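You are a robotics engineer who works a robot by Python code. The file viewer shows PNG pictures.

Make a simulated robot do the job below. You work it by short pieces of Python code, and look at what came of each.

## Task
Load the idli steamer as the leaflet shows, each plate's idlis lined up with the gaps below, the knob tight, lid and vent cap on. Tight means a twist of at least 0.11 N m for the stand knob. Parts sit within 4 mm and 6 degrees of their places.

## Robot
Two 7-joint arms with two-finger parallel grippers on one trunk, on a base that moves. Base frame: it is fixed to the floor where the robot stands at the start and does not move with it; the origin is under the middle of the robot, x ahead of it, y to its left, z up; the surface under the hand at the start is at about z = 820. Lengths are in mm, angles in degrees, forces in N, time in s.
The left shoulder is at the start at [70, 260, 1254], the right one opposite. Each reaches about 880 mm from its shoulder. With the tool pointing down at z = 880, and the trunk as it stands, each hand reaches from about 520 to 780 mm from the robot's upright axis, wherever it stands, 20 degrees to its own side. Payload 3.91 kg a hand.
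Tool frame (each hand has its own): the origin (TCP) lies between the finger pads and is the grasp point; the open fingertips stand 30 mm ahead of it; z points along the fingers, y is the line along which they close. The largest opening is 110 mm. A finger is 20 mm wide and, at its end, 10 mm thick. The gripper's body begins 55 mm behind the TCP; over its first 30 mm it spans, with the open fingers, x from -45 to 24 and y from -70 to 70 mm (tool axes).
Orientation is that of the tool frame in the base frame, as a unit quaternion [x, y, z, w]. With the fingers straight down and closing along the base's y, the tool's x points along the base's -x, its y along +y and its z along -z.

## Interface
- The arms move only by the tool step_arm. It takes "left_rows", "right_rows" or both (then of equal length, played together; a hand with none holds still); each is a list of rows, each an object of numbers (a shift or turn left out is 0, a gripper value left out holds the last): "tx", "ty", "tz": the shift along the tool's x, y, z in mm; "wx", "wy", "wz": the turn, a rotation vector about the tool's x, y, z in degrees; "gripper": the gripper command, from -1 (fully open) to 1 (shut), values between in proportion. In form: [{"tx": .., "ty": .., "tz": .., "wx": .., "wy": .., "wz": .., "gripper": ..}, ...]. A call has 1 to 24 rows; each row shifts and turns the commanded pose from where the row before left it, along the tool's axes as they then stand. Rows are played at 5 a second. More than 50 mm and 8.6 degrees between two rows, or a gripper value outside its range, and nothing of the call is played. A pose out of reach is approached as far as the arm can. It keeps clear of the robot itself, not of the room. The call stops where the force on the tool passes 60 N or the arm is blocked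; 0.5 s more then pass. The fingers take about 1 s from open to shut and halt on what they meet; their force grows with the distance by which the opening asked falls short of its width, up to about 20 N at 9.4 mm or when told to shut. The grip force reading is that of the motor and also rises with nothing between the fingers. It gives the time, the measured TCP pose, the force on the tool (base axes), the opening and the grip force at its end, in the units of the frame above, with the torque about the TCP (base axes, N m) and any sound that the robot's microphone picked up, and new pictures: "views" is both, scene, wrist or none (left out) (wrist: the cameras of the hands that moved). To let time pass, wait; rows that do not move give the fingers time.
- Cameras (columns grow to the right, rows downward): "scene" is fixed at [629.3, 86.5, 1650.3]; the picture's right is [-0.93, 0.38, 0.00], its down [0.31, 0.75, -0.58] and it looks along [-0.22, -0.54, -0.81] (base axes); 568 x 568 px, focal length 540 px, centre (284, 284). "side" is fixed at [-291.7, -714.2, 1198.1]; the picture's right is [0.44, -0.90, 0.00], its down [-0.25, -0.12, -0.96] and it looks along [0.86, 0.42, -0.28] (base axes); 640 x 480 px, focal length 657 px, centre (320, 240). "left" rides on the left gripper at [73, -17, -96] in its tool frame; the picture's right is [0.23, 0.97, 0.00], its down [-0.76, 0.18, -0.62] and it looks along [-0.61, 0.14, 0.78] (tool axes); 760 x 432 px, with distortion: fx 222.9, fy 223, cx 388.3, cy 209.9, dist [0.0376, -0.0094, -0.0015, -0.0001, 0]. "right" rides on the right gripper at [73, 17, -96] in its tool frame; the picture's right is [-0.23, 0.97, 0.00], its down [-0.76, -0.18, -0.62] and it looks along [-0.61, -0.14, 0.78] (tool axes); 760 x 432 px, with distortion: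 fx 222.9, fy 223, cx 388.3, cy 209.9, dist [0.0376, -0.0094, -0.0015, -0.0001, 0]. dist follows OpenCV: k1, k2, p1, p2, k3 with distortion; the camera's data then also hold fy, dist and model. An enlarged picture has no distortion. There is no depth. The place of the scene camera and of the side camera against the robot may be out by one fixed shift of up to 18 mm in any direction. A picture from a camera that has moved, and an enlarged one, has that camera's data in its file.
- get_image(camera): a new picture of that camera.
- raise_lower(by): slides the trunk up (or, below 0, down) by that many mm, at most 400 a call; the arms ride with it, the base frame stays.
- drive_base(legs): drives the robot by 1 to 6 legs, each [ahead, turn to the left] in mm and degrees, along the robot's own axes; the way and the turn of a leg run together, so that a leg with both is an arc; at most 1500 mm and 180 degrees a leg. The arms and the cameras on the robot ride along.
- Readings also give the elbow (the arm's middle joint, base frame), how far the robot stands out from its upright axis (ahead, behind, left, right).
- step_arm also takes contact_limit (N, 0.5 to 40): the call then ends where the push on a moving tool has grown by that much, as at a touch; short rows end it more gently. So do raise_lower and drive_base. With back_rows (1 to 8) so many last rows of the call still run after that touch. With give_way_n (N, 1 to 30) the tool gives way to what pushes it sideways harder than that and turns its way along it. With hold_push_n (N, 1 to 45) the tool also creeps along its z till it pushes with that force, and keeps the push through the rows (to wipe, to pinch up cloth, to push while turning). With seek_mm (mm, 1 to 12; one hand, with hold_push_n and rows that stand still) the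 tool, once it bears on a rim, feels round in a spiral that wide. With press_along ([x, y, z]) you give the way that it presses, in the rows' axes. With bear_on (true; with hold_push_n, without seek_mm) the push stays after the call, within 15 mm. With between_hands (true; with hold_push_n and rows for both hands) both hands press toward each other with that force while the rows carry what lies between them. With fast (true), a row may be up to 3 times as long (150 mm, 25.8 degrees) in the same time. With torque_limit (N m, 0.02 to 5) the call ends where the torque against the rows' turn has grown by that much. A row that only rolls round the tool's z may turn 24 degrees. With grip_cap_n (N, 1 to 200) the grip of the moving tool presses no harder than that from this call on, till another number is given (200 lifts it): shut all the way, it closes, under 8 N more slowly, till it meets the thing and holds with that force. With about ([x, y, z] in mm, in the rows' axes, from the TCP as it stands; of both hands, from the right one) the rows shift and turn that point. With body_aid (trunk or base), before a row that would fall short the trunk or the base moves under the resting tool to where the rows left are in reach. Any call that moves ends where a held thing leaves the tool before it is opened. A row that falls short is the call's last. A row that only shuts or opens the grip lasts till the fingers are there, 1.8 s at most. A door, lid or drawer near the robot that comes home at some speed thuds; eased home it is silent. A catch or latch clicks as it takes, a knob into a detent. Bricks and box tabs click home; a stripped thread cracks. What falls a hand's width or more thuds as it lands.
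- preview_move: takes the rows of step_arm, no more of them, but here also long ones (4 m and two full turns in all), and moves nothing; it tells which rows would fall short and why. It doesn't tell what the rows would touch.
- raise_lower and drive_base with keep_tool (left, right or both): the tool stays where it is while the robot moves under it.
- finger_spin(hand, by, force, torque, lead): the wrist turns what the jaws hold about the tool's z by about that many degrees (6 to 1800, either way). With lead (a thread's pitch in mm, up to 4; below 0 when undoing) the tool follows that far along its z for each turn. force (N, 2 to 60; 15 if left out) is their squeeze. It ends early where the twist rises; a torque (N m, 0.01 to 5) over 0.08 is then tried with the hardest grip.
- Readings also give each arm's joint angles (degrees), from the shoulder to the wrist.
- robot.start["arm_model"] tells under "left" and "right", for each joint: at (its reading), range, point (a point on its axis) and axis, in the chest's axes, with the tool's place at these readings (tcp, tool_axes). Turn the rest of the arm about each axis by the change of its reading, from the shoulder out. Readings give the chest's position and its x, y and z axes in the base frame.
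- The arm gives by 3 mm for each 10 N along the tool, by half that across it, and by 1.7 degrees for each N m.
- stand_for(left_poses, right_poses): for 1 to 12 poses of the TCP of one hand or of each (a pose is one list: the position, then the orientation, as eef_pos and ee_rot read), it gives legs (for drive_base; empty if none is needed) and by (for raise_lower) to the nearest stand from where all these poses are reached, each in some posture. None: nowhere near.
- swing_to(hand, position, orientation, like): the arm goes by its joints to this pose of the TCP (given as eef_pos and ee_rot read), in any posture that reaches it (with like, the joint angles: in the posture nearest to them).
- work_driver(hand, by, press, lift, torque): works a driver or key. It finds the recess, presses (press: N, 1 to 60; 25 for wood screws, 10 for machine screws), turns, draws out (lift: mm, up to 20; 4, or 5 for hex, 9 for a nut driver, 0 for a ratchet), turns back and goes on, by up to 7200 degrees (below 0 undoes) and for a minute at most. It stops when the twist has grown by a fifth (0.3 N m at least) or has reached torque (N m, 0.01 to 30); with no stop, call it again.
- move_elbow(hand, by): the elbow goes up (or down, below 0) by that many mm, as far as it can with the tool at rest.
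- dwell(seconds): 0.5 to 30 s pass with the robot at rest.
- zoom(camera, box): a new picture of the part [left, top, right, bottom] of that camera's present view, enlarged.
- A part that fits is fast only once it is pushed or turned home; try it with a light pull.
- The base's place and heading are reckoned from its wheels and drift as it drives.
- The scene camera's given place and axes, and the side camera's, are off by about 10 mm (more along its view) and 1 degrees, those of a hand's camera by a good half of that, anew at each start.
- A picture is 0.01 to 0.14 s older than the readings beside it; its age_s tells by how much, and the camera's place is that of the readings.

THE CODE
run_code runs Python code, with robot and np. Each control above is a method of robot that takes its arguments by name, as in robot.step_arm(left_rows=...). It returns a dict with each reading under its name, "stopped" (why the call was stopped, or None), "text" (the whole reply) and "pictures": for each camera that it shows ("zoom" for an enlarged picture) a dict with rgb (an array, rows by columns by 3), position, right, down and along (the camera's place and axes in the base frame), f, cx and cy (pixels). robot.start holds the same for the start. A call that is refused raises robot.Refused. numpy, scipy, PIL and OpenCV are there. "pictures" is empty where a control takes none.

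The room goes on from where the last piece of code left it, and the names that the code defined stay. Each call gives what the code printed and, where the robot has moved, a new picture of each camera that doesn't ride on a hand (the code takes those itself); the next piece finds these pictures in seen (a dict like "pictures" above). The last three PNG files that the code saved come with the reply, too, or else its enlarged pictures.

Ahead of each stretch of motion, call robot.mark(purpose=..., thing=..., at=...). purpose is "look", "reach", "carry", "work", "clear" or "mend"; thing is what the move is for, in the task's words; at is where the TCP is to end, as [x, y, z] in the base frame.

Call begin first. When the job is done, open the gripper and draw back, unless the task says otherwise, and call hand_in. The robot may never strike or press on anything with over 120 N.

Request:
begin()

```text
The code runs in /workdir/runs/start0.
clock: 0.0
left_eef_pos: [449.7, -86.1, 1178.9]
left_ee_rot: [0.0, 1.0, 0.0, -0.002]
left_wrist_force: [0.5, -0.3, 0.2]
left_ft_torque: [-0.02, -0.01, 0.0]
left_finger_gap: 109.9
left_grip_force: 0.0
left_joint angles: [139.8, -15.6, -122.6, 89.4, -40.2, 47.9, -157.2]
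left_elbow: [312.7, 131.3, 1515.7]
right_eef_pos: [362.7, -519.3, 1113.3]
right_ee_rot: [0.0, 1.0, 0.0, 0.0]
right_wrist_force: [-0.2, 0.0, -0.6]
right_ft_torque: [-0.04, -0.02, -0.01]
right_finger_gap: 109.8
right_grip_force: 0.1
right_joint angles: [-11.2, 119.1, 8.3, 119.8, -71.2, 22.3, 128.6]
right_elbow: [137.6, -589.9, 1429.6]
trunk travel left (down, up): [-764.0, 176.0]
robot x, y, heading: [2.3, 3.4, 0.1]
stands out: [502.0, 284.0, 330.0, 672.0]
chest position: [-0.8, -0.6, 1253.3]
chest axes: [[1.0, 0.0, -0.0001], [0.0, 1.0, 0.0003], [0.0001, -0.0003, 1.0]]
at 0 s; pictures: scene, side
```

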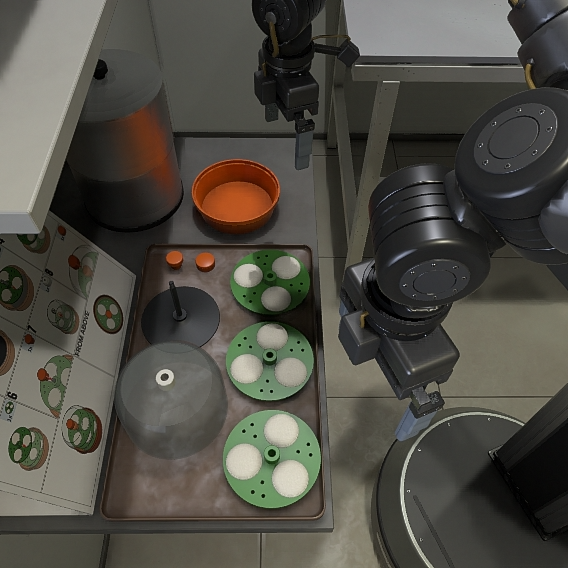

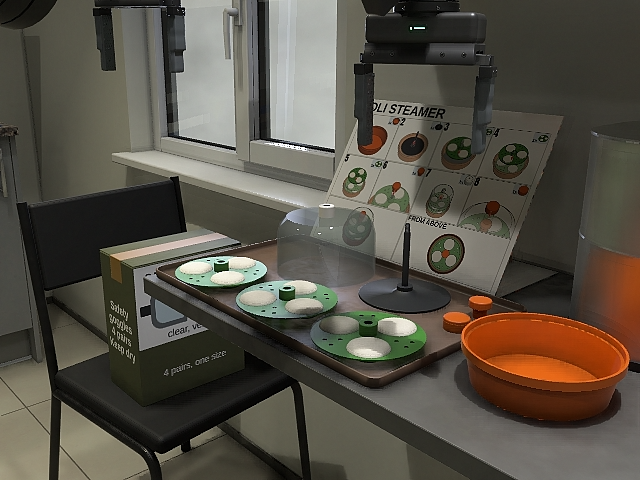

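```python
print(robot.start.keys())
print(robot.start['arm_model'])
for k,v in robot.start['pictures'].items():
    print(k,{a:b for a,b in v.items() if a!='rgb'})
from PIL import Image
def save(p,name):
    Image.fromarray(p['rgb']).save(name)
z=robot.zoom(camera='side',box=[320,90,570,300]); save(z['pictures']['zoom'],'a.png'); print(z['text'])
z=robot.zoom(camera='scene',box=[0,220,150,370]); save(z['pictures']['zoom'],'b.png')
z=robot.zoom(camera='scene',box=[0,350,150,500]); save(z['pictures']['zoom'],'c.png')
```

```text
dict_keys(['stopped', 'text', 'clock', 'left_eef_pos', 'left_ee_rot', 'left_wrist_force', 'left_ft_torque', 'left_finger_gap', 'left_grip_force', 'left_joint angles', 'left_elbow', 'right_eef_pos', 'right_ee_rot', 'right_wrist_force', 'right_ft_torque', 'right_finger_gap', 'right_grip_force', 'right_joint angles', 'right_elbow', 'trunk travel left (down, up)', 'robot x, y, heading', 'stands out', 'chest position', 'chest axes', 'pictures', 'arm_model'])
{'left': {'at': [139.79, -15.55, -122.63, 89.42, -40.15, 47.85, -157.19], 'range': [[-66.0, 170.0], [-23.0, 147.0], [-147.0, 147.0], [2.0, 144.0], [-84.0, 84.0], [-115.0, 115.0], [-172.0, 172.0]], 'point': [[69.8, 188.2, 0.0], [69.8, 260.5, 0.0], [140.4, 230.1, 83.5], [313.4, 134.0, 262.3], [395.8, -63.0, 166.3], [448.8, -85.3, 114.3], [448.7, -85.3, 59.3]], 'axis': [[0.0, -1.0, 0.0003], [-0.7638, 0.0002, 0.6455], [-0.6218, 0.2679, -0.7359], [0.7366, 0.5193, -0.4333], [-0.6191, 0.2597, -0.7411], [0.3873, 0.9219, -0.0005], [0.0006, 0.0003, 1.0]], 'slides': [False, False, False, False, False, False, False], 'tcp': [448.6, -85.3, -75.7], 'tool_axes': [[-1.0, -0.0004, 0.0006], [-0.0004, 1.0, -0.0003], [-0.0006, -0.0003, -1.0]]}, 'right': {'at': [-11.23, 119.13, 8.3, 119.85, -71.24, 22.31, 128.63], 'range':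 [[-66.0, 170.0], [-23.0, 147.0], [-147.0, 147.0], [2.0, 144.0], [-84.0, 84.0], [-115.0, 115.0], [-172.0, 172.0]], 'point': [[69.8, -187.4, 0.1], [69.8, -259.8, 0.2], [80.6, -358.9, 54.4], [136.6, -588.1, 178.8], [343.8, -495.5, 121.5], [362.2, -518.5, 49.8], [362.2, -518.5, -5.2]], 'axis': [[0.0, -1.0, 0.0003], [-0.9809, 0.0001, 0.1947], [0.0948, -0.8734, 0.4777], [0.0266, 0.4819, 0.8758], [0.5774, -0.7226, 0.3801], [0.7812, 0.6243, -0.0001], [0.0003, -0.0005, -1.0]], 'slides': [False, False, False, False, False, False, False], 'tcp': [362.3, -518.6, -140.2], 'tool_axes': [[-1.0, -0.0001, -0.0003], [-0.0001, 1.0, -0.0005], [0.0003, -0.0005, -1.0]]}}
scene {'position': array([ 629.3,   86.5, 1650.3]), 'right': array([-0.9268,  0.3754,  0.    ]), 'down': array([ 0.3057,  0.7546, -0.5806]), 'along': array([-0.218 , -0.5381, -0.8142]), 'f': 540.5, 'cx': 284.0, 'cy': 284.0, 'age_s': 0.07}
right {'position': array([ 289. , -504.2, 1208.9]), 'right': array([2.277e-01, 9.738e-01, 1.000e-04]), 'down': array([ 0.7614, -0.178 ,  0.6234]), 'along': array([ 0.607 , -0.1418, -0.7819]), 'f': 222.9, 'cx': 388.3, 'cy': 209.9, 'fy': 223.0, 'dist': array([ 0.0376, -0.0094, -0.0015, -0.0001,  0.    ]), 'model': 'radial', 'age_s': 0.036}
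left {'position': array([ 375.8, -102.4, 1273.7]), 'right': array([-2.277e-01,  9.738e-01, -6.000e-04]), 'down': array([0.7618, 0.1786, 0.6227]), 'along': array([ 0.6064,  0.1413, -0.7825]), 'f': 222.9, 'cx': 388.3, 'cy': 209.9, 'fy': 223.0, 'dist': array([ 0.0376, -0.0094, -0.0015, -0.0001,  0.    ]), 'model': 'radial', 'age_s': 0.039}
side {'position': array([-291.7, -714.2, 1198.1]), 'right': array([ 0.4351, -0.9004,  0.    ]), 'down': array([-0.2505, -0.121 , -0.9605]), 'along': array([ 0.8649,  0.4179, -0.2782]), 'f': 656.7, 'cx': 320.0, 'cy': 240.0, 'age_s': 0.085}
2.29 times; it has an f, cx and cy of its own
at 0 s; pictures: a.png, b.png, c.png
```

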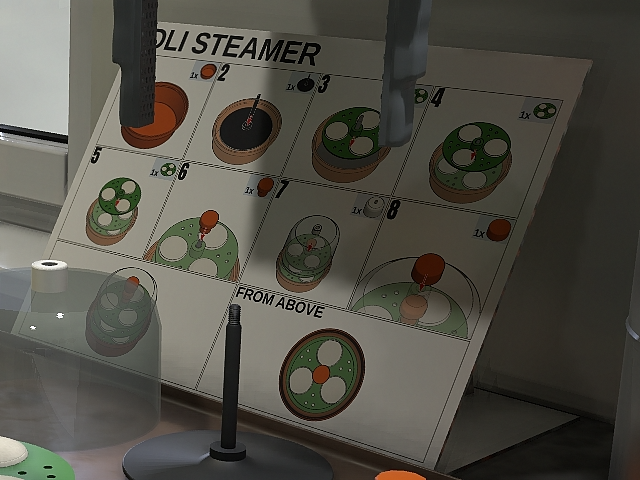

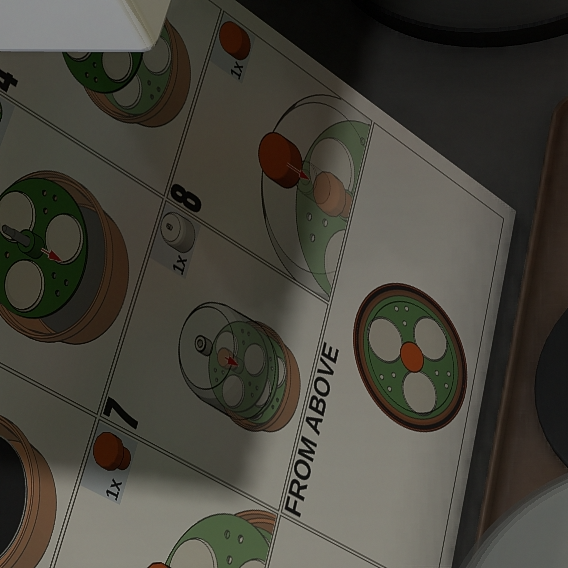

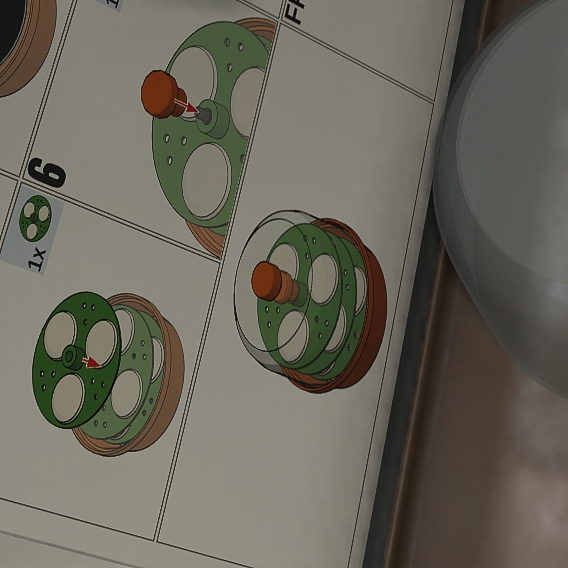

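```python
z=robot.zoom(camera='side',box=[335,110,445,200]); save(z['pictures']['zoom'],'a.png'); print(z['text'])
z=robot.zoom(camera='side',box=[435,110,555,200]); save(z['pictures']['zoom'],'b.png')
L=robot.get_image(camera='left'); R=robot.get_image(camera='right')
Image.fromarray(np.vstack([L['pictures']['left']['rgb'],R['pictures']['right']['rgb']])).save('c.png')
```

```text
5.33 times; it has an f, cx and cy of its own
at 0 s; pictures: a.png, b.png, c.png
```

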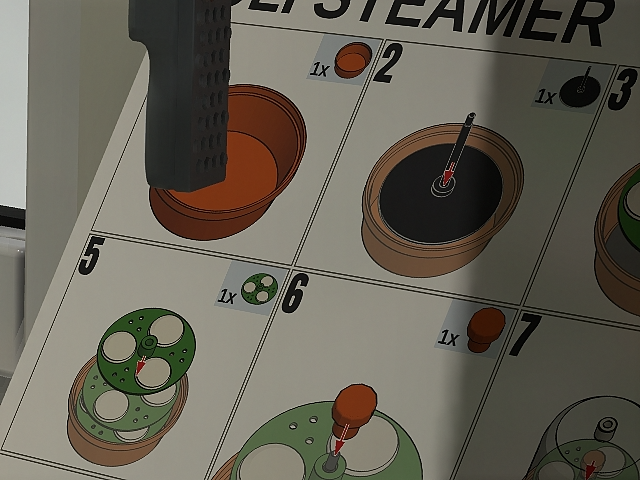

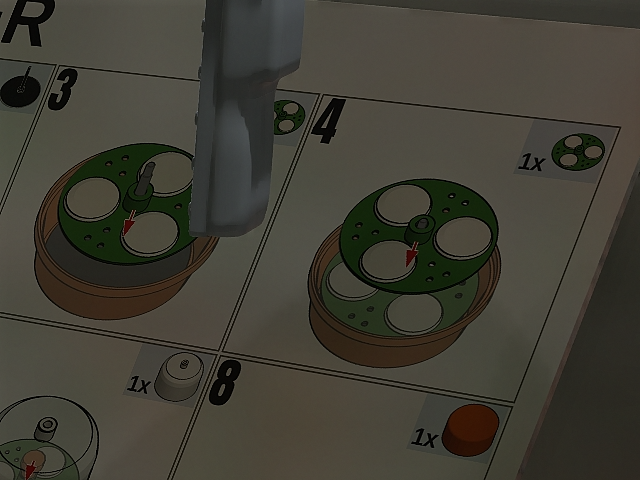

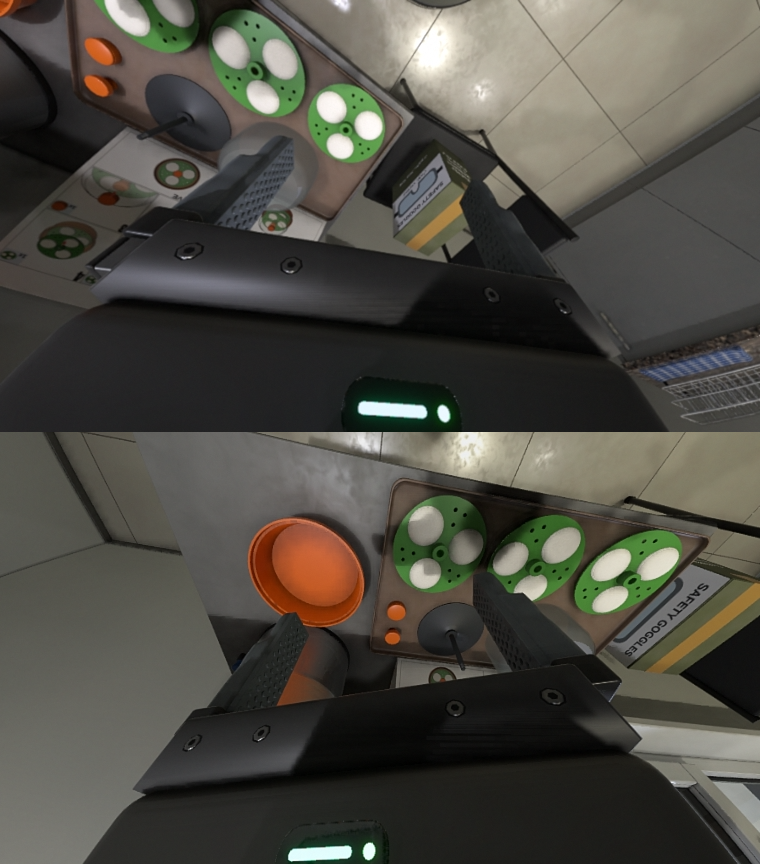

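```python
Z={}
def zoom(cam,box,name=None):
    z=robot.zoom(camera=cam,box=box)['pictures']['zoom']
    if name:
        save(z,name+'.png'); Z[name]=z
    return z
zoom('scene',[130,150,320,340],'s1')
zoom('scene',[105,320,325,540],'s2')
zoom('side',[330,200,640,430],'d1')
for k in ['s1','s2','d1']: print({a:b for a,b in Z[k].items() if a!='rgb'})
```

```text
{'position': array([ 629.3,   86.5, 1650.3]), 'right': array([-0.9268,  0.3754,  0.    ]), 'down': array([ 0.3057,  0.7546, -0.5806]), 'along': array([-0.218 , -0.5381, -0.8142]), 'f': 1615.8, 'cx': 460.4, 'cy': 400.6, 'age_s': 0.07}
{'position': array([ 629.3,   86.5, 1650.3]), 'right': array([-0.9268,  0.3754,  0.    ]), 'down': array([ 0.3057,  0.7546, -0.5806]), 'along': array([-0.218 , -0.5381, -0.8142]), 'f': 1395.5, 'cx': 462.1, 'cy': -92.9, 'age_s': 0.07}
{'position': array([-291.7, -714.2, 1198.1]), 'right': array([ 0.4351, -0.9004,  0.    ]), 'down': array([-0.2505, -0.121 , -0.9605]), 'along': array([ 0.8649,  0.4179, -0.2782]), 'f': 1355.8, 'cx': -20.6, 'cy': 85.2, 'age_s': 0.085}
at 0 s; pictures: s1.png, s2.png, d1.png
```

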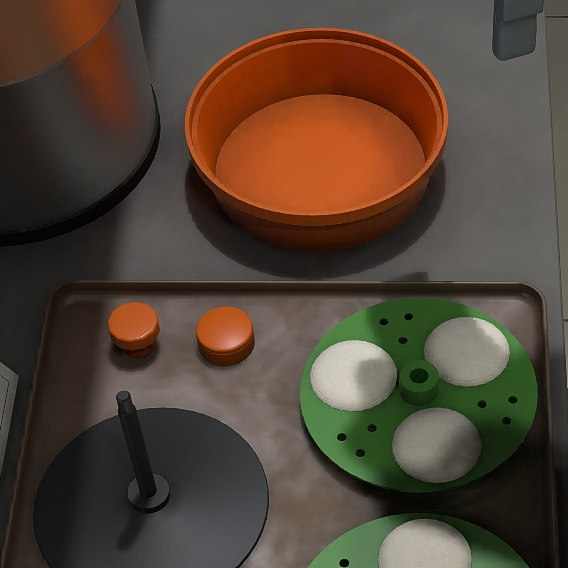

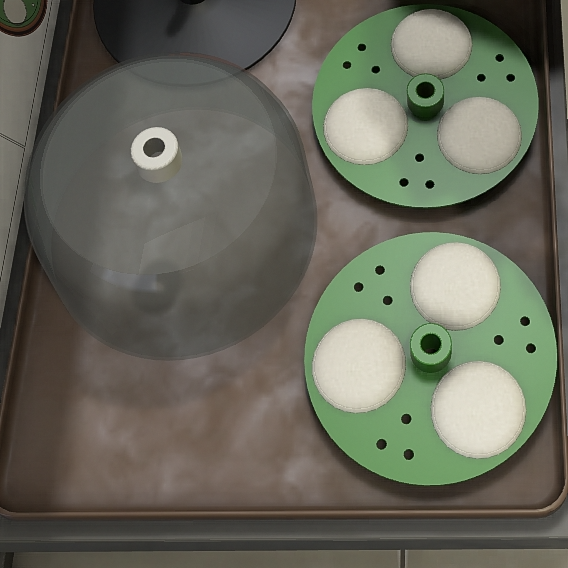

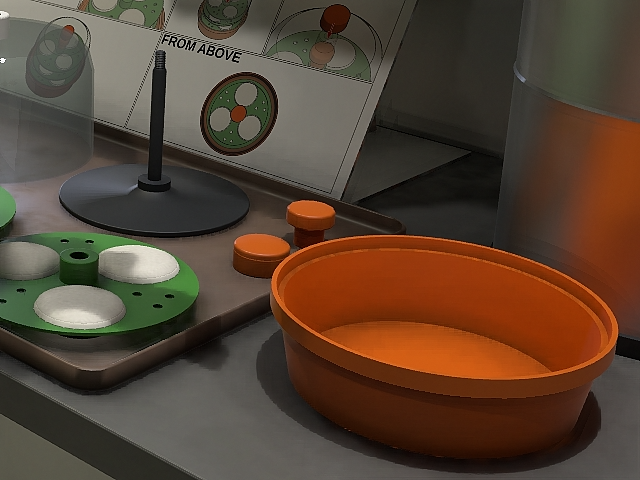

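```python
zoom('side',[350,215,510,335],'d2')
zoom('side',[265,190,395,290],'d3')
zoom('side',[165,240,345,340],'d4')
```

```text
at 0 s; pictures: d2.png, d3.png, d4.png
```

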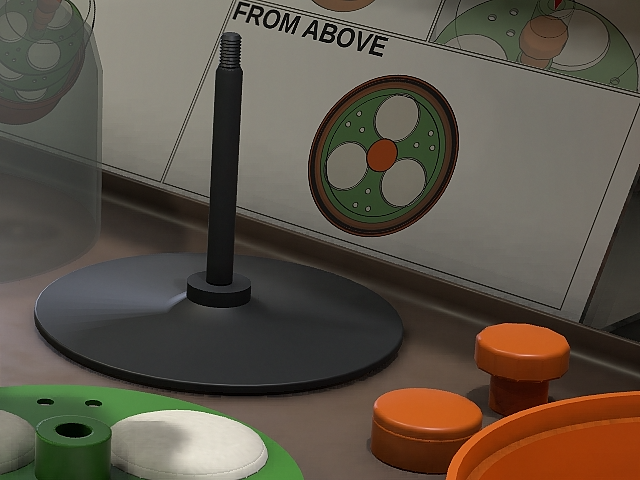

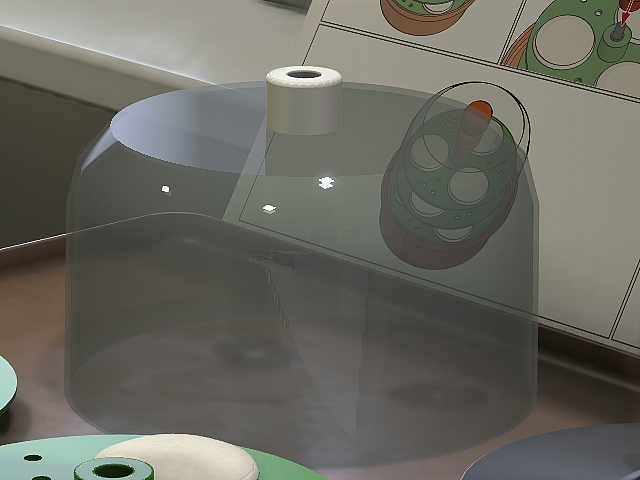

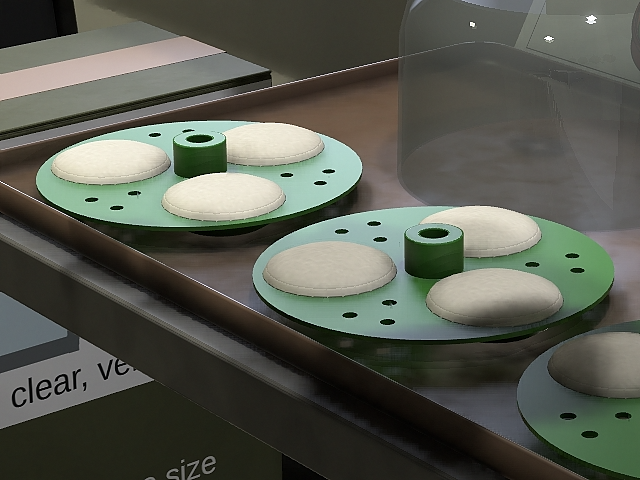

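```python
import cv2
from scipy.spatial.transform import Rotation as Rot
from scipy.optimize import least_squares
np.set_printoptions(precision=2,suppress=True,linewidth=150)
def ray(p,u,v):
    if p.get('dist') is not None:
        K=np.array([[p['f'],0,p['cx']],[0,p.get('fy',p['f']),p['cy']],[0,0,1]])
        x,y=cv2.undistortPoints(np.array([[[u,v]]],float),K,np.array(p['dist'])).ravel()
    else:
        x=(u-p['cx'])/p['f']; y=(v-p['cy'])/p['f']
    d=x*np.array(p['right'])+y*np.array(p['down'])+np.array(p['along'])
    return np.array(p['position'],float),d/np.linalg.norm(d)
def proj(p,X):
    X=np.atleast_2d(X)-np.array(p['position'])
    x=X@p['right']/(X@p['along']); y=X@p['down']/(X@p['along'])
    if p.get('dist') is not None:
        k1,k2,p1,p2,k3=p['dist']; r2=x*x+y*y
        rad=1+k1*r2+k2*r2**2+k3*r2**3
        x,y=x*rad+2*p1*x*y+p2*(r2+2*x*x), y*rad+p1*(r2+2*y*y)+2*p2*x*y
    return np.stack([x*p['f']+p['cx'],y*p.get('fy',p['f'])+p['cy']],-1)
def onz(p,u,v,z):
    o,d=ray(p,u,v); return o+d*(z-o[2])/d[2]
def tri(obs):
    A=np.zeros((3,3));b=np.zeros(3);rs=[]
    for p,u,v in obs:
        o,d=ray(p,u,v); M=np.eye(3)-np.outer(d,d); A+=M;b+=M@o; rs.append((o,M))
    X=np.linalg.solve(A,b)
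    return X,[round(float(np.linalg.norm(M@(X-o))),1) for o,M in rs]
print('stand tip',tri([(Z['s1'],123.5,396),(Z['d2'],231,35)]))
print('stand collar',tri([(Z['s1'],148,491),(Z['d2'],219,282)]))
print('knob',tri([(Z['s1'],133.5,321),(Z['d2'],522,339)]))
print('cap',tri([(Z['s1'],225,329),(Z['d2'],427,409)]))
print('hub1',tri([(Z['s1'],419,376),(Z['d2'],73,430)]))
print('hub2',tri([(Z['s2'],425.5,90),(Z['d4'],434,233.5)]))
print('hub3',tri([(Z['s2'],430.5,343),(Z['d4'],200,138)]))
print('vent',tri([(Z['s2'],154,147),(Z['d3'],304,74)]))
zoom('right',[240,50,500,250],'r1')
zoom('left',[60,0,400,200],'l1')
zoom('right',[470,50,710,230],'r2')
for k in ['r1','l1','r2']: print({a:b for a,b in Z[k].items() if a!='rgb'})
```

```text
stand tip (array([ 604.48, -431.23,  957.98]), [8.0, 8.0])
stand collar (array([ 605.  , -431.87,  862.46]), [9.8, 9.8])
knob (array([ 580.8 , -549.93,  868.67]), [9.5, 9.5])
cap (array([ 529.04, -530.87,  858.41]), [9.9, 9.9])
hub1 (array([ 432.66, -442.96,  871.21]), [10.9, 10.9])
hub2 (array([ 489.84, -295.41,  873.38]), [10.7, 10.7])
hub3 (array([ 544.09, -146.61,  875.75]), [10.6, 10.6])
vent (array([ 654.9 , -277.07,  958.52]), [8.2, 8.2])
{'position': array([ 289. , -504.2, 1208.9]), 'right': array([0.23, 0.97, 0.  ]), 'down': array([ 0.76, -0.18,  0.62]), 'along': array([ 0.61, -0.14, -0.78]), 'f': 491.8, 'cx': 418.9, 'cy': 345.7, 'age_s': 0.036}
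{'position': array([ 375.8, -102.4, 1273.7]), 'right': array([-0.23,  0.97, -0.  ]), 'down': array([0.76, 0.18, 0.62]), 'along': array([ 0.61,  0.14, -0.78]), 'f': 496.5, 'cx': 720.5, 'cy': 454.1, 'age_s': 0.039}
{'position': array([ 289. , -504.2, 1208.9]), 'right': array([0.23, 0.97, 0.  ]), 'down': array([ 0.76, -0.18,  0.62]), 'along': array([ 0.61, -0.14, -0.78]), 'f': 549.2, 'cx': -100.8, 'cy': 384.9, 'age_s': 0.036}
at 0 s; pictures: r1.png, l1.png, r2.png
```

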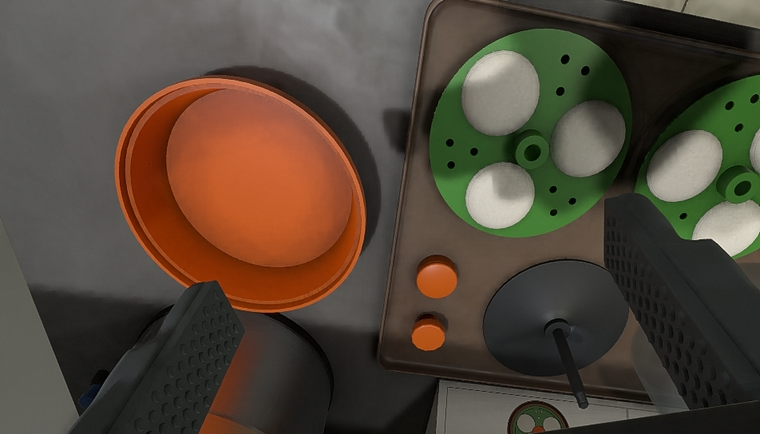

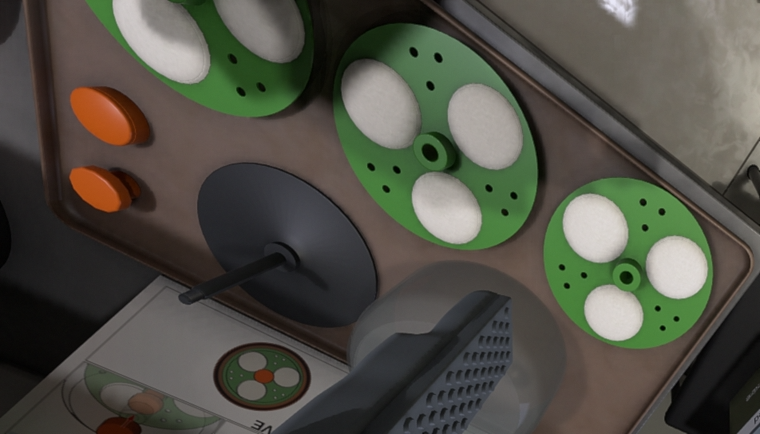

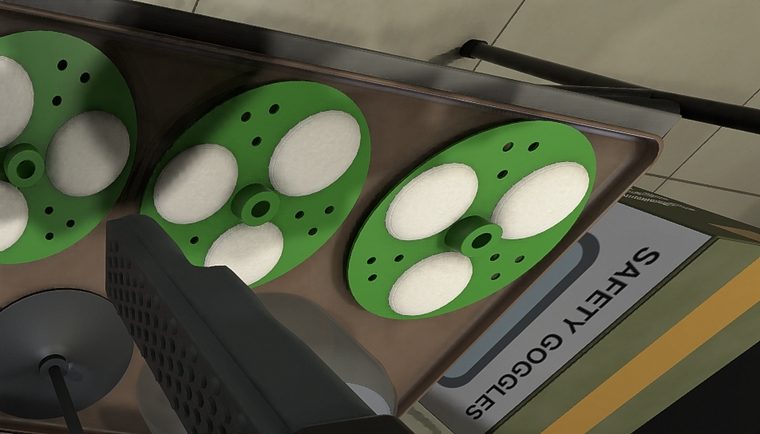

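```python
from scipy import ndimage as ndi
def holes(p,minA=8,maxA=900,show=None,thr=0.5):
    im=p['rgb'].astype(float)
    g=im[...,1]
    green=(g>im[...,0]*1.15)&(g>im[...,2]*1.05)&(g>35)
    bg=ndi.median_filter(g,size=31) if minA<20 else ndi.median_filter(g,size=51)
    dark=g<bg*thr
    lab,n=ndi.label(dark)
    out=[]
    for i,s in enumerate(ndi.find_objects(lab)):
        m=lab==i+1
        A=m.sum()
        if A<minA or A>maxA: continue
        ring=ndi.binary_dilation(m,iterations=4)&~ndi.binary_dilation(m,iterations=2)
        if green[ring].mean()<0.75: continue
        ys,xs=np.nonzero(ndi.binary_fill_holes(m))
        out.append((xs.mean(),ys.mean(),A))
    return out
zoom('side',[305,300,435,375],'d5')
for k in ['s1','s2','d4','d5','r1','r2','l1']:
    print(k,[(round(a,1),round(b,1),c) for a,b,c in holes(Z[k])])
zoom('side',[340,20,510,160],'d6')
zoom('scene',[250,90,340,180],'s6')
```

```text
s1 [(np.float64(408.2), np.float64(316.3), np.int64(45)), (np.float64(383.4), np.float64(321.4), np.int64(43)), (np.float64(402.5), np.float64(339.9), np.int64(47)), (np.float64(419.0), np.float64(375.5), np.int64(192)), (np.float64(512.3), np.float64(399.3), np.int64(50)), (np.float64(481.7), np.float64(403.9), np.int64(46)), (np.float64(506.2), np.float64(420.3), np.int64(51)), (np.float64(371.4), np.float64(427.7), np.int64(50)), (np.float64(341.1), np.float64(436.6), np.int64(57)), (np.float64(359.9), np.float64(452.5), np.int64(56)), (np.float64(343.8), np.float64(562.6), np.int64(63))]
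s2 [(np.float64(361.4), np.float64(47.0), np.int64(46)), (np.float64(499.4), np.float64(57.5), np.int64(49)), (np.float64(346.5), np.float64(64.7), np.int64(46)), (np.float64(375.4), np.float64(69.0), np.int64(47)), (np.float64(480.7), np.float64(77.4), np.int64(52)), (np.float64(510.2), np.float64(77.4), np.int64(51)), (np.float64(425.0), np.float64(89.4), np.int64(225)), (np.float64(425.6), np.float64(111.7), np.int64(327)), (np.float64(419.1), np.float64(157.4), np.int64(56)), (np.float64(403.6), np.float64(182.1), np.int64(58)), (np.float64(429.5), np.float64(184.1), np.int64(59)), (np.float64(379.6), np.float64(269.7), np.int64(66)), (np.float64(358.1), np.float64(286.6), np.int64(63)), (np.float64(387.2), np.float64(300.0), np.int64(68)), (np.float64(524.7), np.float64(320.8), np.int64(68)), (np.float64(430.4), np.float64(343.2), np.int64(309)), (np.float64(498.3), np.float64(339.5), np.int64(74)), (np.float64(530.5), np.float64(347.9), np.int64(70)), (np.float64(446.6), np.float64(362.1), np.int64(18)), (np.float64(405.8), np.float64(418.5), np.int64(79)), (np.float64(381.2), np.float64(443.8), np.int64(81)), (np.float64(408.4), np.float64(454.0), np.int64(81))]
d4 [(np.float64(187.0), np.float64(130.4), np.int64(22)), (np.float64(154.3), np.float64(134.5), np.int64(35)), (np.float64(199.0), np.float64(138.2), np.int64(159)), (np.float64(175.3), np.float64(146.2), np.int64(49)), (np.float64(328.4), np.float64(170.8), np.int64(38)), (np.float64(286.5), np.float64(174.6), np.int64(40)), (np.float64(319.9), np.float64(182.6), np.int64(41)), (np.float64(133.8), np.float64(192.6), np.int64(40)), (np.float64(91.0), np.float64(199.4), np.int64(44)), (np.float64(116.3), np.float64(207.5), np.int64(44)), (np.float64(146.5), np.float64(226.0), np.int64(8)), (np.float64(175.5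), np.float64(227.0), np.int64(32)), (np.float64(571.8), np.float64(255.4), np.int64(51)), (np.float64(531.8), np.float64(264.0), np.int64(55)), (np.float64(576.9), np.float64(270.0), np.int64(57)), (np.float64(388.7), np.float64(302.1), np.int64(60)), (np.float64(349.3), np.float64(314.7), np.int64(67)), (np.float64(622.8), np.float64(415.2), np.int64(89)), (np.float64(567.6), np.float64(415.4), np.int64(78)), (np.float64(589.3), np.float64(434.0), np.int64(95)), (np.float64(625.2), np.float64(476.8), np.int64(105))]
d5 [(np.float64(102.8), np.float64(27.6), np.int64(100)), (np.float64(47.4), np.float64(39.9), np.int64(109)), (np.float64(109.9), np.float64(47.8), np.int64(108)), (np.float64(276.8), np.float64(130.8), np.int64(118)), (np.float64(336.4), np.float64(132.5), np.int64(122)), (np.float64(311.2), np.float64(166.1), np.int64(605)), (np.float64(351.6), np.float64(178.9), np.int64(16)), (np.float64(97.0), np.float64(249.6), np.int64(173)), (np.float64(173.1), np.float64(248.8), np.int64(153)), (np.float64(449.9), np.float64(257.1), np.int64(154)), (np.float64(527.3), np.float64(262.9), np.int64(165)), (np.float64(127.0), np.float64(274.9), np.int64(182)), (np.float64(498.8), np.float64(286.6), np.int64(183)), (np.float64(282.5), np.float64(349.0), np.int64(8)), (np.float64(299.0), np.float64(350.0), np.int64(11)), (np.float64(334.0), np.float64(351.0), np.int64(45))]
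r1 [(np.float64(564.6), np.float64(58.9), np.int64(64)), (np.float64(584.7), np.float64(70.2), np.int64(60)), (np.float64(559.8), np.float64(91.0), np.int64(57)), (np.float64(754.1), np.float64(98.2), np.int64(56)), (np.float64(728.9), np.float64(105.2), np.int64(53)), (np.float64(738.4), np.float64(127.3), np.int64(46)), (np.float64(449.3), np.float64(142.2), np.int64(46)), (np.float64(532.3), np.float64(152.4), np.int64(174)), (np.float64(473.6), np.float64(151.1), np.int64(42)), (np.float64(450.7), np.float64(164.6), np.int64(42)), (np.float64(734.7), np.float64(167.8), np.int64(51)), (np.float64(721.4), np.float64(175.1), np.int64(15)), (np.float64(742.2), np.float64(187.9), np.int64(170)), (np.float64(552.7), np.float64(189.1), np.int64(38)), (np.float64(572.0), np.float64(200.6), np.int64(35)), (np.float64(553.1), np.float64(212.1), np.int64(35)), (np.float64(682.9), np.float64(215.6), np.int64(35))]
r2 [(np.float64(62.0), np.float64(64.6), np.int64(76)), (np.float64(84.3), np.float64(77.4), np.int64(75)), (np.float64(56.3), np.float64(100.4), np.int64(70)), (np.float64(273.6), np.float64(108.6), np.int64(69)), (np.float64(245.5), np.float64(116.2), np.int64(65)), (np.float64(256.1), np.float64(141.1), np.int64(61)), (np.float64(507.6), np.float64(146.5), np.int64(57)), (np.float64(533.1), np.float64(146.1), np.int64(62)), (np.float64(18.2), np.float64(145.7), np.int64(45)), (np.float64(26.0), np.float64(169.2), np.int64(218)), (np.float64(502.2), np.float64(173.9), np.int64(57)), (np.float64(250.6), np.float64(186.2), np.int64(51)), (np.float64(260.2), np.float64(208.6), np.int64(209)), (np.float64(328.8), np.float64(209.6), np.int64(47)), (np.float64(48.6), np.float64(209.9), np.int64(47)), (np.float64(299.1), np.float64(214.2), np.int64(46)), (np.float64(470.0),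 np.float64(218.5), np.int64(80)), (np.float64(69.9), np.float64(223.0), np.int64(42)), (np.float64(312.3), np.float64(231.0), np.int64(43)), (np.float64(49.0), np.float64(235.9), np.int64(43)), (np.float64(481.2), np.float64(240.1), np.int64(188)), (np.float64(193.9), np.float64(239.8), np.int64(44)), (np.float64(494.1), np.float64(256.9), np.int64(40)), (np.float64(398.6), np.float64(257.8), np.int64(40)), (np.float64(519.3), np.float64(258.9), np.int64(36)), (np.float64(371.0), np.float64(260.1), np.int64(40)), (np.float64(495.4), np.float64(276.4), np.int64(27)), (np.float64(372.0), np.float64(277.3), np.int64(39))]
l1 [(np.float64(413.4), np.float64(51.7), np.int64(58)), (np.float64(437.7), np.float64(57.2), np.int64(56)), (np.float64(232.4), np.float64(58.6), np.int64(51)), (np.float64(429.9), np.float64(85.3), np.int64(50)), (np.float64(260.7), np.float64(86.9), np.int64(46)), (np.float64(240.5), np.float64(91.2), np.int64(49)), (np.float64(449.9), np.float64(152.6), np.int64(346)), (np.float64(429.4), np.float64(152.2), np.int64(197)), (np.float64(370.8), np.float64(166.7), np.int64(38)), (np.float64(396.1), np.float64(169.2), np.int64(38)), (np.float64(385.7), np.float64(188.6), np.int64(34)), (np.float64(488.4), np.float64(187.9), np.int64(35)), (np.float64(513.6), np.float64(195.2), np.int64(34)), (np.float64(642.6), np.float64(201.9), np.int64(36)), (np.float64(504.4), np.float64(211.9), np.int64(35)), (np.float64(661.5), np.float64(211.5), np.int64(32)), (np.float64(644.6), np.float64(227.4), np.int64(30)), (np.float64(631.5), np.float64(261.3), np.int64(48)), (np.float64(561.7), np.float64(266.9), np.int64(24)), (np.float64(625.9), np.float64(277.4), np.int64(119)), (np.float64(583.7), np.float64(274.9), np.int64(24)), (np.float64(566.4), np.float64(285.2),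 np.int64(25)), (np.float64(657.2), np.float64(308.1), np.int64(23)), (np.float64(675.9), np.float64(318.3), np.int64(18)), (np.float64(662.2), np.float64(327.8), np.int64(19))]
at 0 s; pictures: d5.png, d6.png, s6.png
```

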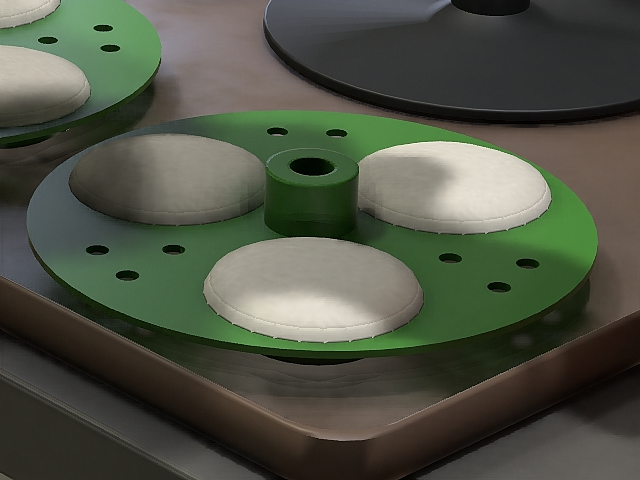

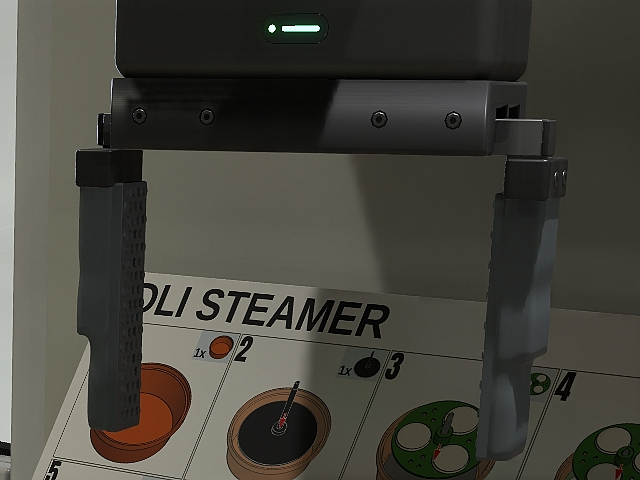

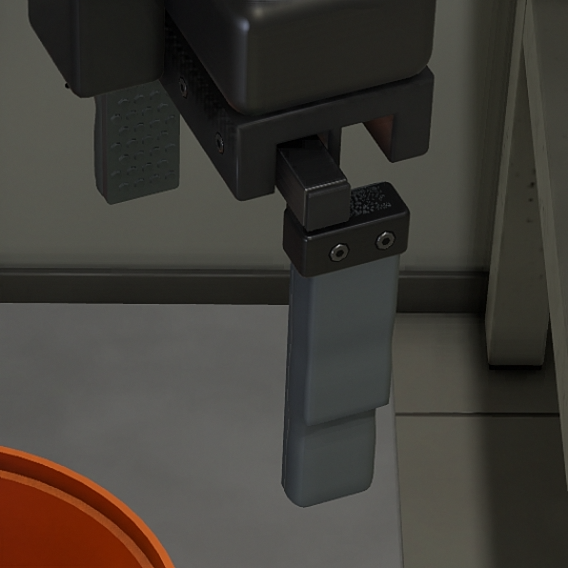

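```python
for k in ['s1','s2']:
    print(k,[tuple(np.round(onz(Z[k],a,b,857)[:2],1)) for a,b,c in holes(Z[k]) if 35<c<100])
zoom('right',[240,130,360,220],'rf1')
zoom('right',[450,120,570,210],'rf2')
zoom('left',[220,110,540,260],'lf1')
```

```text
s1 [(np.float64(422.9), np.float64(-510.2)), (np.float64(438.7), np.float64(-512.1)), (np.float64(432.8), np.float64(-494.0)), (np.float64(387.5), np.float64(-426.9)), (np.float64(405.9), np.float64(-430.7)), (np.float64(396.9), np.float64(-414.1)), (np.float64(473.5), np.float64(-439.3)), (np.float64(492.4), np.float64(-440.0)), (np.float64(485.9), np.float64(-425.2)), (np.float64(519.7), np.float64(-358.6))]
s2 [(np.float64(519.8), np.float64(-358.7)), (np.float64(439.5), np.float64(-317.7)), (np.float64(533.1), np.float64(-349.9)), (np.float64(516.9), np.float64(-339.9)), (np.float64(456.3), np.float64(-308.8)), (np.float64(438.7), np.float64(-301.7)), (np.float64(513.0), np.float64(-271.4)), (np.float64(527.7), np.float64(-259.6)), (np.float64(513.5), np.float64(-252.4)), (np.float64(560.4), np.float64(-212.9)), (np.float64(575.6), np.float64(-208.0)), (np.float64(562.6), np.float64(-194.1)), (np.float64(493.4), np.float64(-152.8)), (np.float64(511.7), np.float64(-148.5)), (np.float64(496.6), np.float64(-137.2)), (np.float64(576.3), np.float64(-127.3)), (np.float64(593.6), np.float64(-119.7)), (np.float64(581.7), np.float64(-109.0))]
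at 0 s; pictures: rf1.png, rf2.png, lf1.png
```

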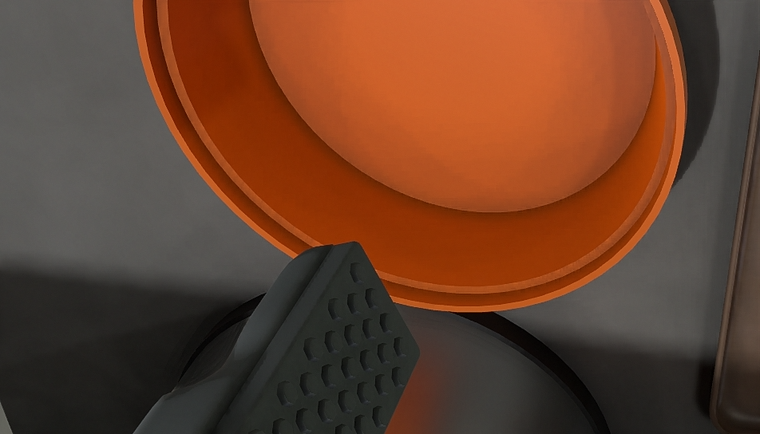

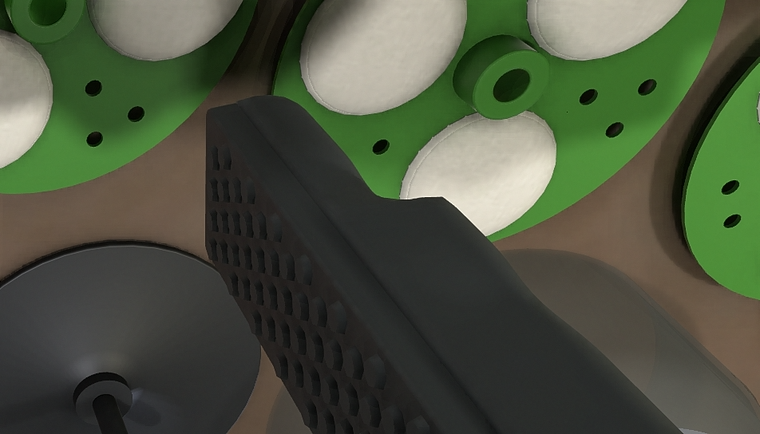

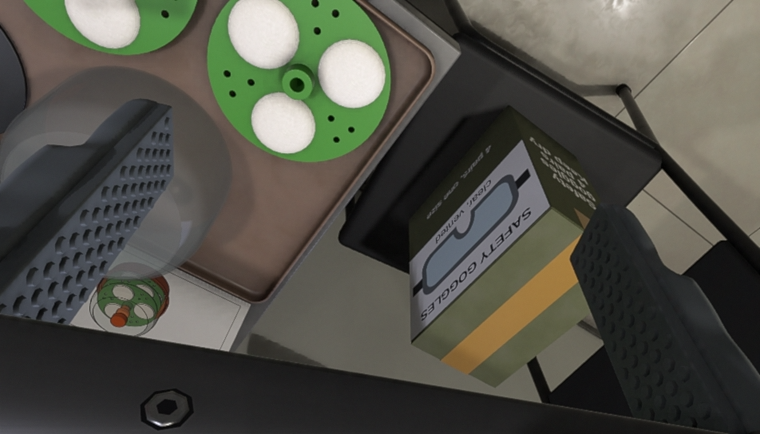

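```python
CAL={c:np.zeros(6) for c in ['scene','side','left','right']}
def corr(p,c6):
    Rm=np.stack([p['right'],p['down'],p['along']],1)
    U,_,Vt=np.linalg.svd(Rm); Rm=U@Vt
    R2=Rm@Rot.from_rotvec(np.radians(c6[3:])).as_matrix()
    q=dict(p); q['position']=np.array(p['position'])+Rm@c6[:3]; q['right'],q['down'],q['along']=R2[:,0],R2[:,1],R2[:,2]
    return q
camof={'s':'scene','d':'side','l':'left','r':'right'}
def C(name): return corr(Z[name],CAL[camof[name[0]]])
def platepts(x,y,a,zp,zh,r1,r2,da):
    P=[[x,y,zh]]
    for k in range(3):
        b=a+120*k
        for r,bb in [(r1,b),(r2,b+da),(r2,b-da)]:
            P.append([x+r*np.cos(np.radians(bb)),y+r*np.sin(np.radians(bb)),zp])
    return np.array(P)
# plate: a = direction of the hole groups
pl0=np.array([[437.4,-454.7,-96.7],[495.4,-306.7,-57.0],[550.2,-156.6,-71.7]])
pat0=np.array([857,872,39.5,56,8.2])
OBS=[]
for k in ['s1','s2','d4','d5','r1','r2','l1']:
    H=np.array(holes(Z[k]))[:,:2]+0.5
    P=np.vstack([platepts(*p,*pat0) for p in pl0])
    uv=proj(Z[k],P)
    # find the best shift
    best=None
    for h in H:
        for u in uv:
            s=h-u
            if np.linalg.norm(s)>90: continue
            d=np.linalg.norm(H[:,None]-(uv+s)[None],axis=2).min(1)
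            sc=np.sum(np.exp(-(d/6)**2))
            if best is None or sc>best[0]: best=(sc,s)
    uv2=uv+best[1]
    D=np.linalg.norm(H[:,None]-uv2[None],axis=2)
    n=0
    for i in range(len(H)):
        j=D[i].argmin()
        if D[i,j]<9 and D[:,j].argmin()==i: OBS.append((k,('pl',j),H[i],0.6)); n+=1
    print(k,best,n,len(H))
pts0={'tip':[604,-431,958],'knob':[581,-550,868],'cap':[529,-531,858],'vent':[655,-277,958]}
OBS+=[('s1',('pt','tip'),np.array([123.5,396]),1.5),('d2',('pt','tip'),np.array([231,35]),1.5),('r1',('pt','tip'),np.array([583,404]),2),('l1',('pt','tip'),np.array([184,299]),2),
('s1',('pt','knob'),np.array([133.5,321]),1.5),('d2',('pt','knob'),np.array([522,339]),2),('r1',('pt','knob'),np.array([428,335]),2),('l1',('pt','knob'),np.array([95,190]),2.5),
('s1',('pt','cap'),np.array([225,329]),1.5),('d2',('pt','cap'),np.array([427,409]),2),('r1',('pt','cap'),np.array([436.5,278]),2),('l1',('pt','cap'),np.array([102,116]),2.5),
('s2',('pt','vent'),np.array([154,147]),1),('d3',('pt','vent'),np.array([304,74]),1)]
T=np.array([362.7,-519.3,1113.3])
OBS+=[('s6',('fix',T+[0,64,-30]),np.array([335,499]),4),('s6',('fix',T+[0,-55,-30]),np.array([143,196]),4),
('d6',('fix',T+[0,55,-30]),np.array([130,429]),4),('d6',('fix',T+[0,-64,-30]),np.array([516,457]),4),
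('rf1',('fix',T+[0,-55,-30]),np.array([389,296]),12),('rf2',('fix',T+[0,55,-30]),np.array([205,182]),12)]
TL=np.array([449.7,-86.1,1178.9])
OBS+=[('lf1',('fix',TL+[0,-55,-30]),np.array([173,142]),6),('lf1',('fix',TL+[0,55,-30]),np.array([584,233]),6)]
cams=['scene','side','left','right']
def unpack(x):
    cal={c:x[6*i:6*i+6] for i,c in enumerate(cams)}
    pl=x[24:33].reshape(3,3); pat=x[33:38]
    pts={k:x[38+3*i:41+3*i] for i,k in enumerate(pts0)}
    return cal,pl,pat,pts
def res(x,show=False):
    cal,pl,pat,pts=unpack(x)
    P=np.vstack([platepts(*p,*pat) for p in pl])
    r=[];cache={}
    for k,(ty,j),uv,s in OBS:
        if k not in cache: cache[k]=corr(Z[k],cal[camof[k[0]]])
        X=P[j] if ty=='pl' else pts[j] if ty=='pt' else j
        e=(proj(cache[k],X)[0]-uv)/s
        if show and (np.abs(e).max()>2 or ty!='pl'): print(k,ty,j,e*s)
        r+=list(e)
    for c in cams:
        sg=[10,10,14,.7,.7,.7] if c in('scene','side') else [3,3,4,.4,.4,.4]
        r+=list(cal[c]/sg)
    return np.array(r)
x0=np.r_[np.zeros(24),pl0.ravel(),pat0,np.ravel(list(pts0.values()))]
sol=least_squares(res,x0,loss='soft_l1')
res(sol.x,True)
cal,pl,pat,pts=unpack(sol.x)
print(cal,pl,pat,pts,sep='\n')
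cov=np.linalg.inv(sol.jac.T@sol.jac); print(np.sqrt(np.diag(cov)))
```

```text
s1 (np.float64(10.310257612371633), array([0.3 , 0.32])) 11 11
s2 (np.float64(18.837164945064806), array([0.41, 0.47])) 20 22
d4 (np.float64(7.577174299402978), array([-49.56,   0.27])) 13 21
d5 (np.float64(2.900358206792785), array([-82.15,  25.53])) 4 16
r1 (np.float64(10.405229583693394), array([ -2.97, -41.9 ])) 15 17
r2 (np.float64(14.075735425693166), array([ -2.61, -39.57])) 22 28
l1 (np.float64(12.014719702695869), array([ 19.41, -25.22])) 18 25
d4 pl 24 [ 4.11 -2.67]
d5 pl 4 [-3.2  -8.67]
s1 pt tip [ 0.15 -0.59]
d2 pt tip [-0.16  0.59]
r1 pt tip [0.68 1.6 ]
l1 pt tip [0.03 0.61]
s1 pt knob [ 0.23 -0.03]
d2 pt knob [-0.06  0.39]
r1 pt knob [0.34 2.6 ]
l1 pt knob [-0.1  -0.32]
s1 pt cap [ 0.22 -0.28]
d2 pt cap [-0.37  0.75]
r1 pt cap [0.56 2.74]
l1 pt cap [-0.7   0.48]
s2 pt vent [0.17 0.16]
d3 pt vent [ 0.13 -0.06]
s6 fix [ 362.7 -455.3 1083.3] [-1.73 -2.72]
s6 fix [ 362.7 -574.3 1083.3] [0.98 1.46]
d6 fix [ 362.7 -464.3 1083.3] [ 0.99 -0.5 ]
d6 fix [ 362.7 -583.3 1083.3] [-2.87  0.53]
rf1 fix [ 362.7 -574.3 1083.3] [6.   0.62]
rf2 fix [ 362.7 -464.3 1083.3] [-7.8  -1.53]
lf1 fix [ 449.7 -141.1 1148.9] [4.3  4.86]
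lf1 fix [ 449.7  -31.1 1148.9] [0.33 0.14]
{'scene': array([-1.47,  9.27,  1.91, -0.16,  1.17,  0.17]), 'side': array([ 3.65, 13.7 , -1.21, -0.37,  0.28, -0.44]), 'left': array([ 1.54,  4.24,  2.6 ,  0.25, -0.13, -0.35]), 'right': array([ 6.2 ,  1.46,  1.33, -0.4 , -0.17, -0.19])}
[[ 420.16 -447.37  -97.46]
 [ 481.04 -298.23  -57.36]
 [ 538.83 -146.87  -72.37]]
[836.42 851.54  39.92  57.93   8.02]
{'tip': array([ 594.24, -437.01,  936.86]), 'knob': array([ 567.85, -555.43,  849.01]), 'cap': array([ 515.7 , -536.04,  838.92]), 'vent': array([ 648.9 , -281.16,  935.46])}
[3.15 2.31 2.83 0.14 0.19 0.18 2.97 1.64 3.14 0.1  0.21 0.1  1.31 1.46 1.44 0.26 0.22 0.15 0.94 1.02 1.14 0.16 0.15 0.16 0.88 0.73 0.22 1.15 0.86
 0.21 1.61 1.24 0.21 1.36 1.33 0.16 0.22 0.05 1.27 1.18 1.2  1.37 1.34 1.56 1.27 1.18 1.58 1.58 1.27 1.14]
at 0 s; pictures: none, as the robot has not moved
```

```python
CAL=cal
OB2=[o for o in OBS if o[1][0]!='pl']
P=np.vstack([platepts(*p,*pat) for p in pl])
for k in ['s1','s2','d4','d5','r1','r2','l1','lf1','rf2']:
    H=np.array(holes(Z[k],maxA=1200))[:,:2]+0.5
    D=np.linalg.norm(H[:,None]-proj(C(k),P)[None],axis=2); n=0
    for i in range(len(H)):
        j=D[i].argmin()
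        if D[i,j]<5 and D[:,j].argmin()==i: OB2.append((k,('pl',j),H[i],0.6 if k!='rf2' else 1.2)); n+=1
    print(k,n)
OBS=OB2
sol=least_squares(res,sol.x,loss='soft_l1')
res(sol.x,True)
cal,pl,pat,pts=unpack(sol.x); CAL=cal
print(cal,pl,pat,pts,sep='\n')
def circ(c,r,n=200):
    t=np.linspace(0,2*np.pi,n)
    return np.stack([c[0]+r*np.cos(t),c[1]+r*np.sin(t),c[2]+0*t],1)
def fitcirc(obs,x0,fix={}):
    # obs: list of (cam,[uv..]) ; x0=(x,y,z,r)
    rays=[ray(p,u,v) for p,L in obs for u,v in L]
    O=np.array([r[0] for r in rays]);D=np.array([r[1] for r in rays])
    def f(x):
        x=x.copy()
        for i,v in fix.items(): x[i]=v
        X=O+D*((x[2]-O[:,2])/D[:,2])[:,None]
        return np.linalg.norm(X[:,:2]-x[:2],axis=1)-x[3]
    s=least_squares(f,np.array(x0,float)); x=s.x
    for i,v in fix.items(): x[i]=v
    return x,np.round(f(x),1)
print('pot outer rim',fitcirc([(C('s1'),[(186,125),(316,29),(448,118),(240,46),(400,48),(316,215)]),(C('r1'),[(115,165),(215,75),(367,218),(272,312),(130,105),(330,130)]),(C('d1'),[(271,290),(400,236),(618,332),(480,380),(560,265)])],[470,-650,875,85]))
print('pot floor',fitcirc([(C('s1'),[(217,160),(320,94),(425,155),(250,113),(395,113)]),(C('r1'),[(167,150),(232,88),(285,267),(352,205),(200,225)]),(C('d1'),[(385,321),(320,333),(480,335),(550,371)])],[470,-650,825,70]))
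print('stand base',fitcirc([(C('s1'),[(34,505),(160,408),(268,495),(75,433),(235,435)]),(C('r1'),[(484,325),(565,260),(545,375),(510,277)]),(C('d2'),[(35,313),(403,333),(230,384),(130,254)]),(C('l1'),[(198,205),(250,163),(340,327),(378,280)])],[594,-437,828,70]))
print('collar',tri([(C('s1'),148,491),(C('d2'),219,282)]))
print('plate1 rim',fitcirc([(C('s1'),[(301,398),(420,298),(537,392),(425,491)]),(C('r1'),[(430,155),(548,29),(631,112),(515,237)]),(C('d5'),[(26,225),(597,238),(310,111),(320,349)])],[420,-447,836,70]))
```

```text
s1 11
s2 20
d4 18
d5 12
r1 15
r2 25
l1 23
lf1 11
rf2 9
s1 pt tip [ 0.22 -0.57]
d2 pt tip [-0.11  0.55]
r1 pt tip [0.66 1.59]
l1 pt tip [0.11 0.64]
s1 pt knob [ 0.3  -0.05]
d2 pt knob [0.01 0.35]
r1 pt knob [0.36 2.6 ]
l1 pt knob [ 0.06 -0.27]
s1 pt cap [ 0.26 -0.32]
d2 pt cap [-0.35  0.73]
r1 pt cap [0.53 2.75]
l1 pt cap [-0.58  0.54]
s2 pt vent [0.24 0.22]
d3 pt vent [ 0.18 -0.08]
s6 fix [ 362.7 -455.3 1083.3] [-1.75 -2.43]
s6 fix [ 362.7 -574.3 1083.3] [0.93 1.64]
d6 fix [ 362.7 -464.3 1083.3] [ 0.68 -0.61]
d6 fix [ 362.7 -583.3 1083.3] [-2.82  0.34]
rf1 fix [ 362.7 -574.3 1083.3] [4.99 0.75]
rf2 fix [ 362.7 -464.3 1083.3] [-9.4  -1.35]
lf1 fix [ 449.7 -141.1 1148.9] [4.18 4.72]
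lf1 fix [ 449.7  -31.1 1148.9] [0.34 0.09]
d4 pl 24 [ 4.14 -2.71]
{'scene': array([-1.72,  9.25,  2.1 , -0.16,  1.19,  0.15]), 'side': array([ 4.41, 13.79, -0.47, -0.36,  0.23, -0.43]), 'left': array([ 1.59,  4.33,  2.66,  0.28, -0.14, -0.36]), 'right': array([ 6.38,  1.47,  1.25, -0.39, -0.18, -0.19])}
[[ 420.06 -447.26  -97.39]
 [ 480.91 -298.19  -57.39]
 [ 538.69 -146.89  -72.36]]
[836.7  851.7   39.94  57.91   8.03]
{'tip': array([ 594.08, -436.89,  937.01]), 'knob': array([ 567.65, -555.21,  849.27]), 'cap': array([ 515.54, -535.87,  839.19]), 'vent': array([ 648.72, -281.07,  935.63])}
pot outer rim (array([ 408.28, -656.76,  872.96,   88.07]), array([-1.1, -2.3, -1. ,  0.2, -1.9, -0.7, -1.1,  0.7,  0.7, -1. ,  3. ,  1.3, -0. , -2.7, -1. ,  0.7,  6.3]))
pot floor (array([ 408.06, -656.1 ,  824.05,   72.31]), array([ 1. ,  0.6,  0. ,  3. ,  1.1,  0.2, -0.5,  0.7,  0.1, -5.2, -0.4, -0.5,  0.2, -0.2]))
stand base (array([ 594.47, -436.3 ,  828.71,   68.88]), array([ 0. , -0.3, -0.6,  2.8, -2.3, -0.6,  0.4, -2.9,  2.9, -0.7,  0.2, -0.5,  1.4, -0.5,  0.1, -0.4,  1. ]))
collar (array([ 594.67, -436.78,  841.4 ]), [0.1, 0.1])
plate1 rim (array([ 420.07, -447.2 ,  836.74,   72.56]), array([-0.1,  0.3, -0.1,  0.4,  0. ,  0. , -0.4, -0. ,  0.4,  0.2, -0.2, -0.4]))
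at 0 s; pictures: none, as the robot has not moved
```

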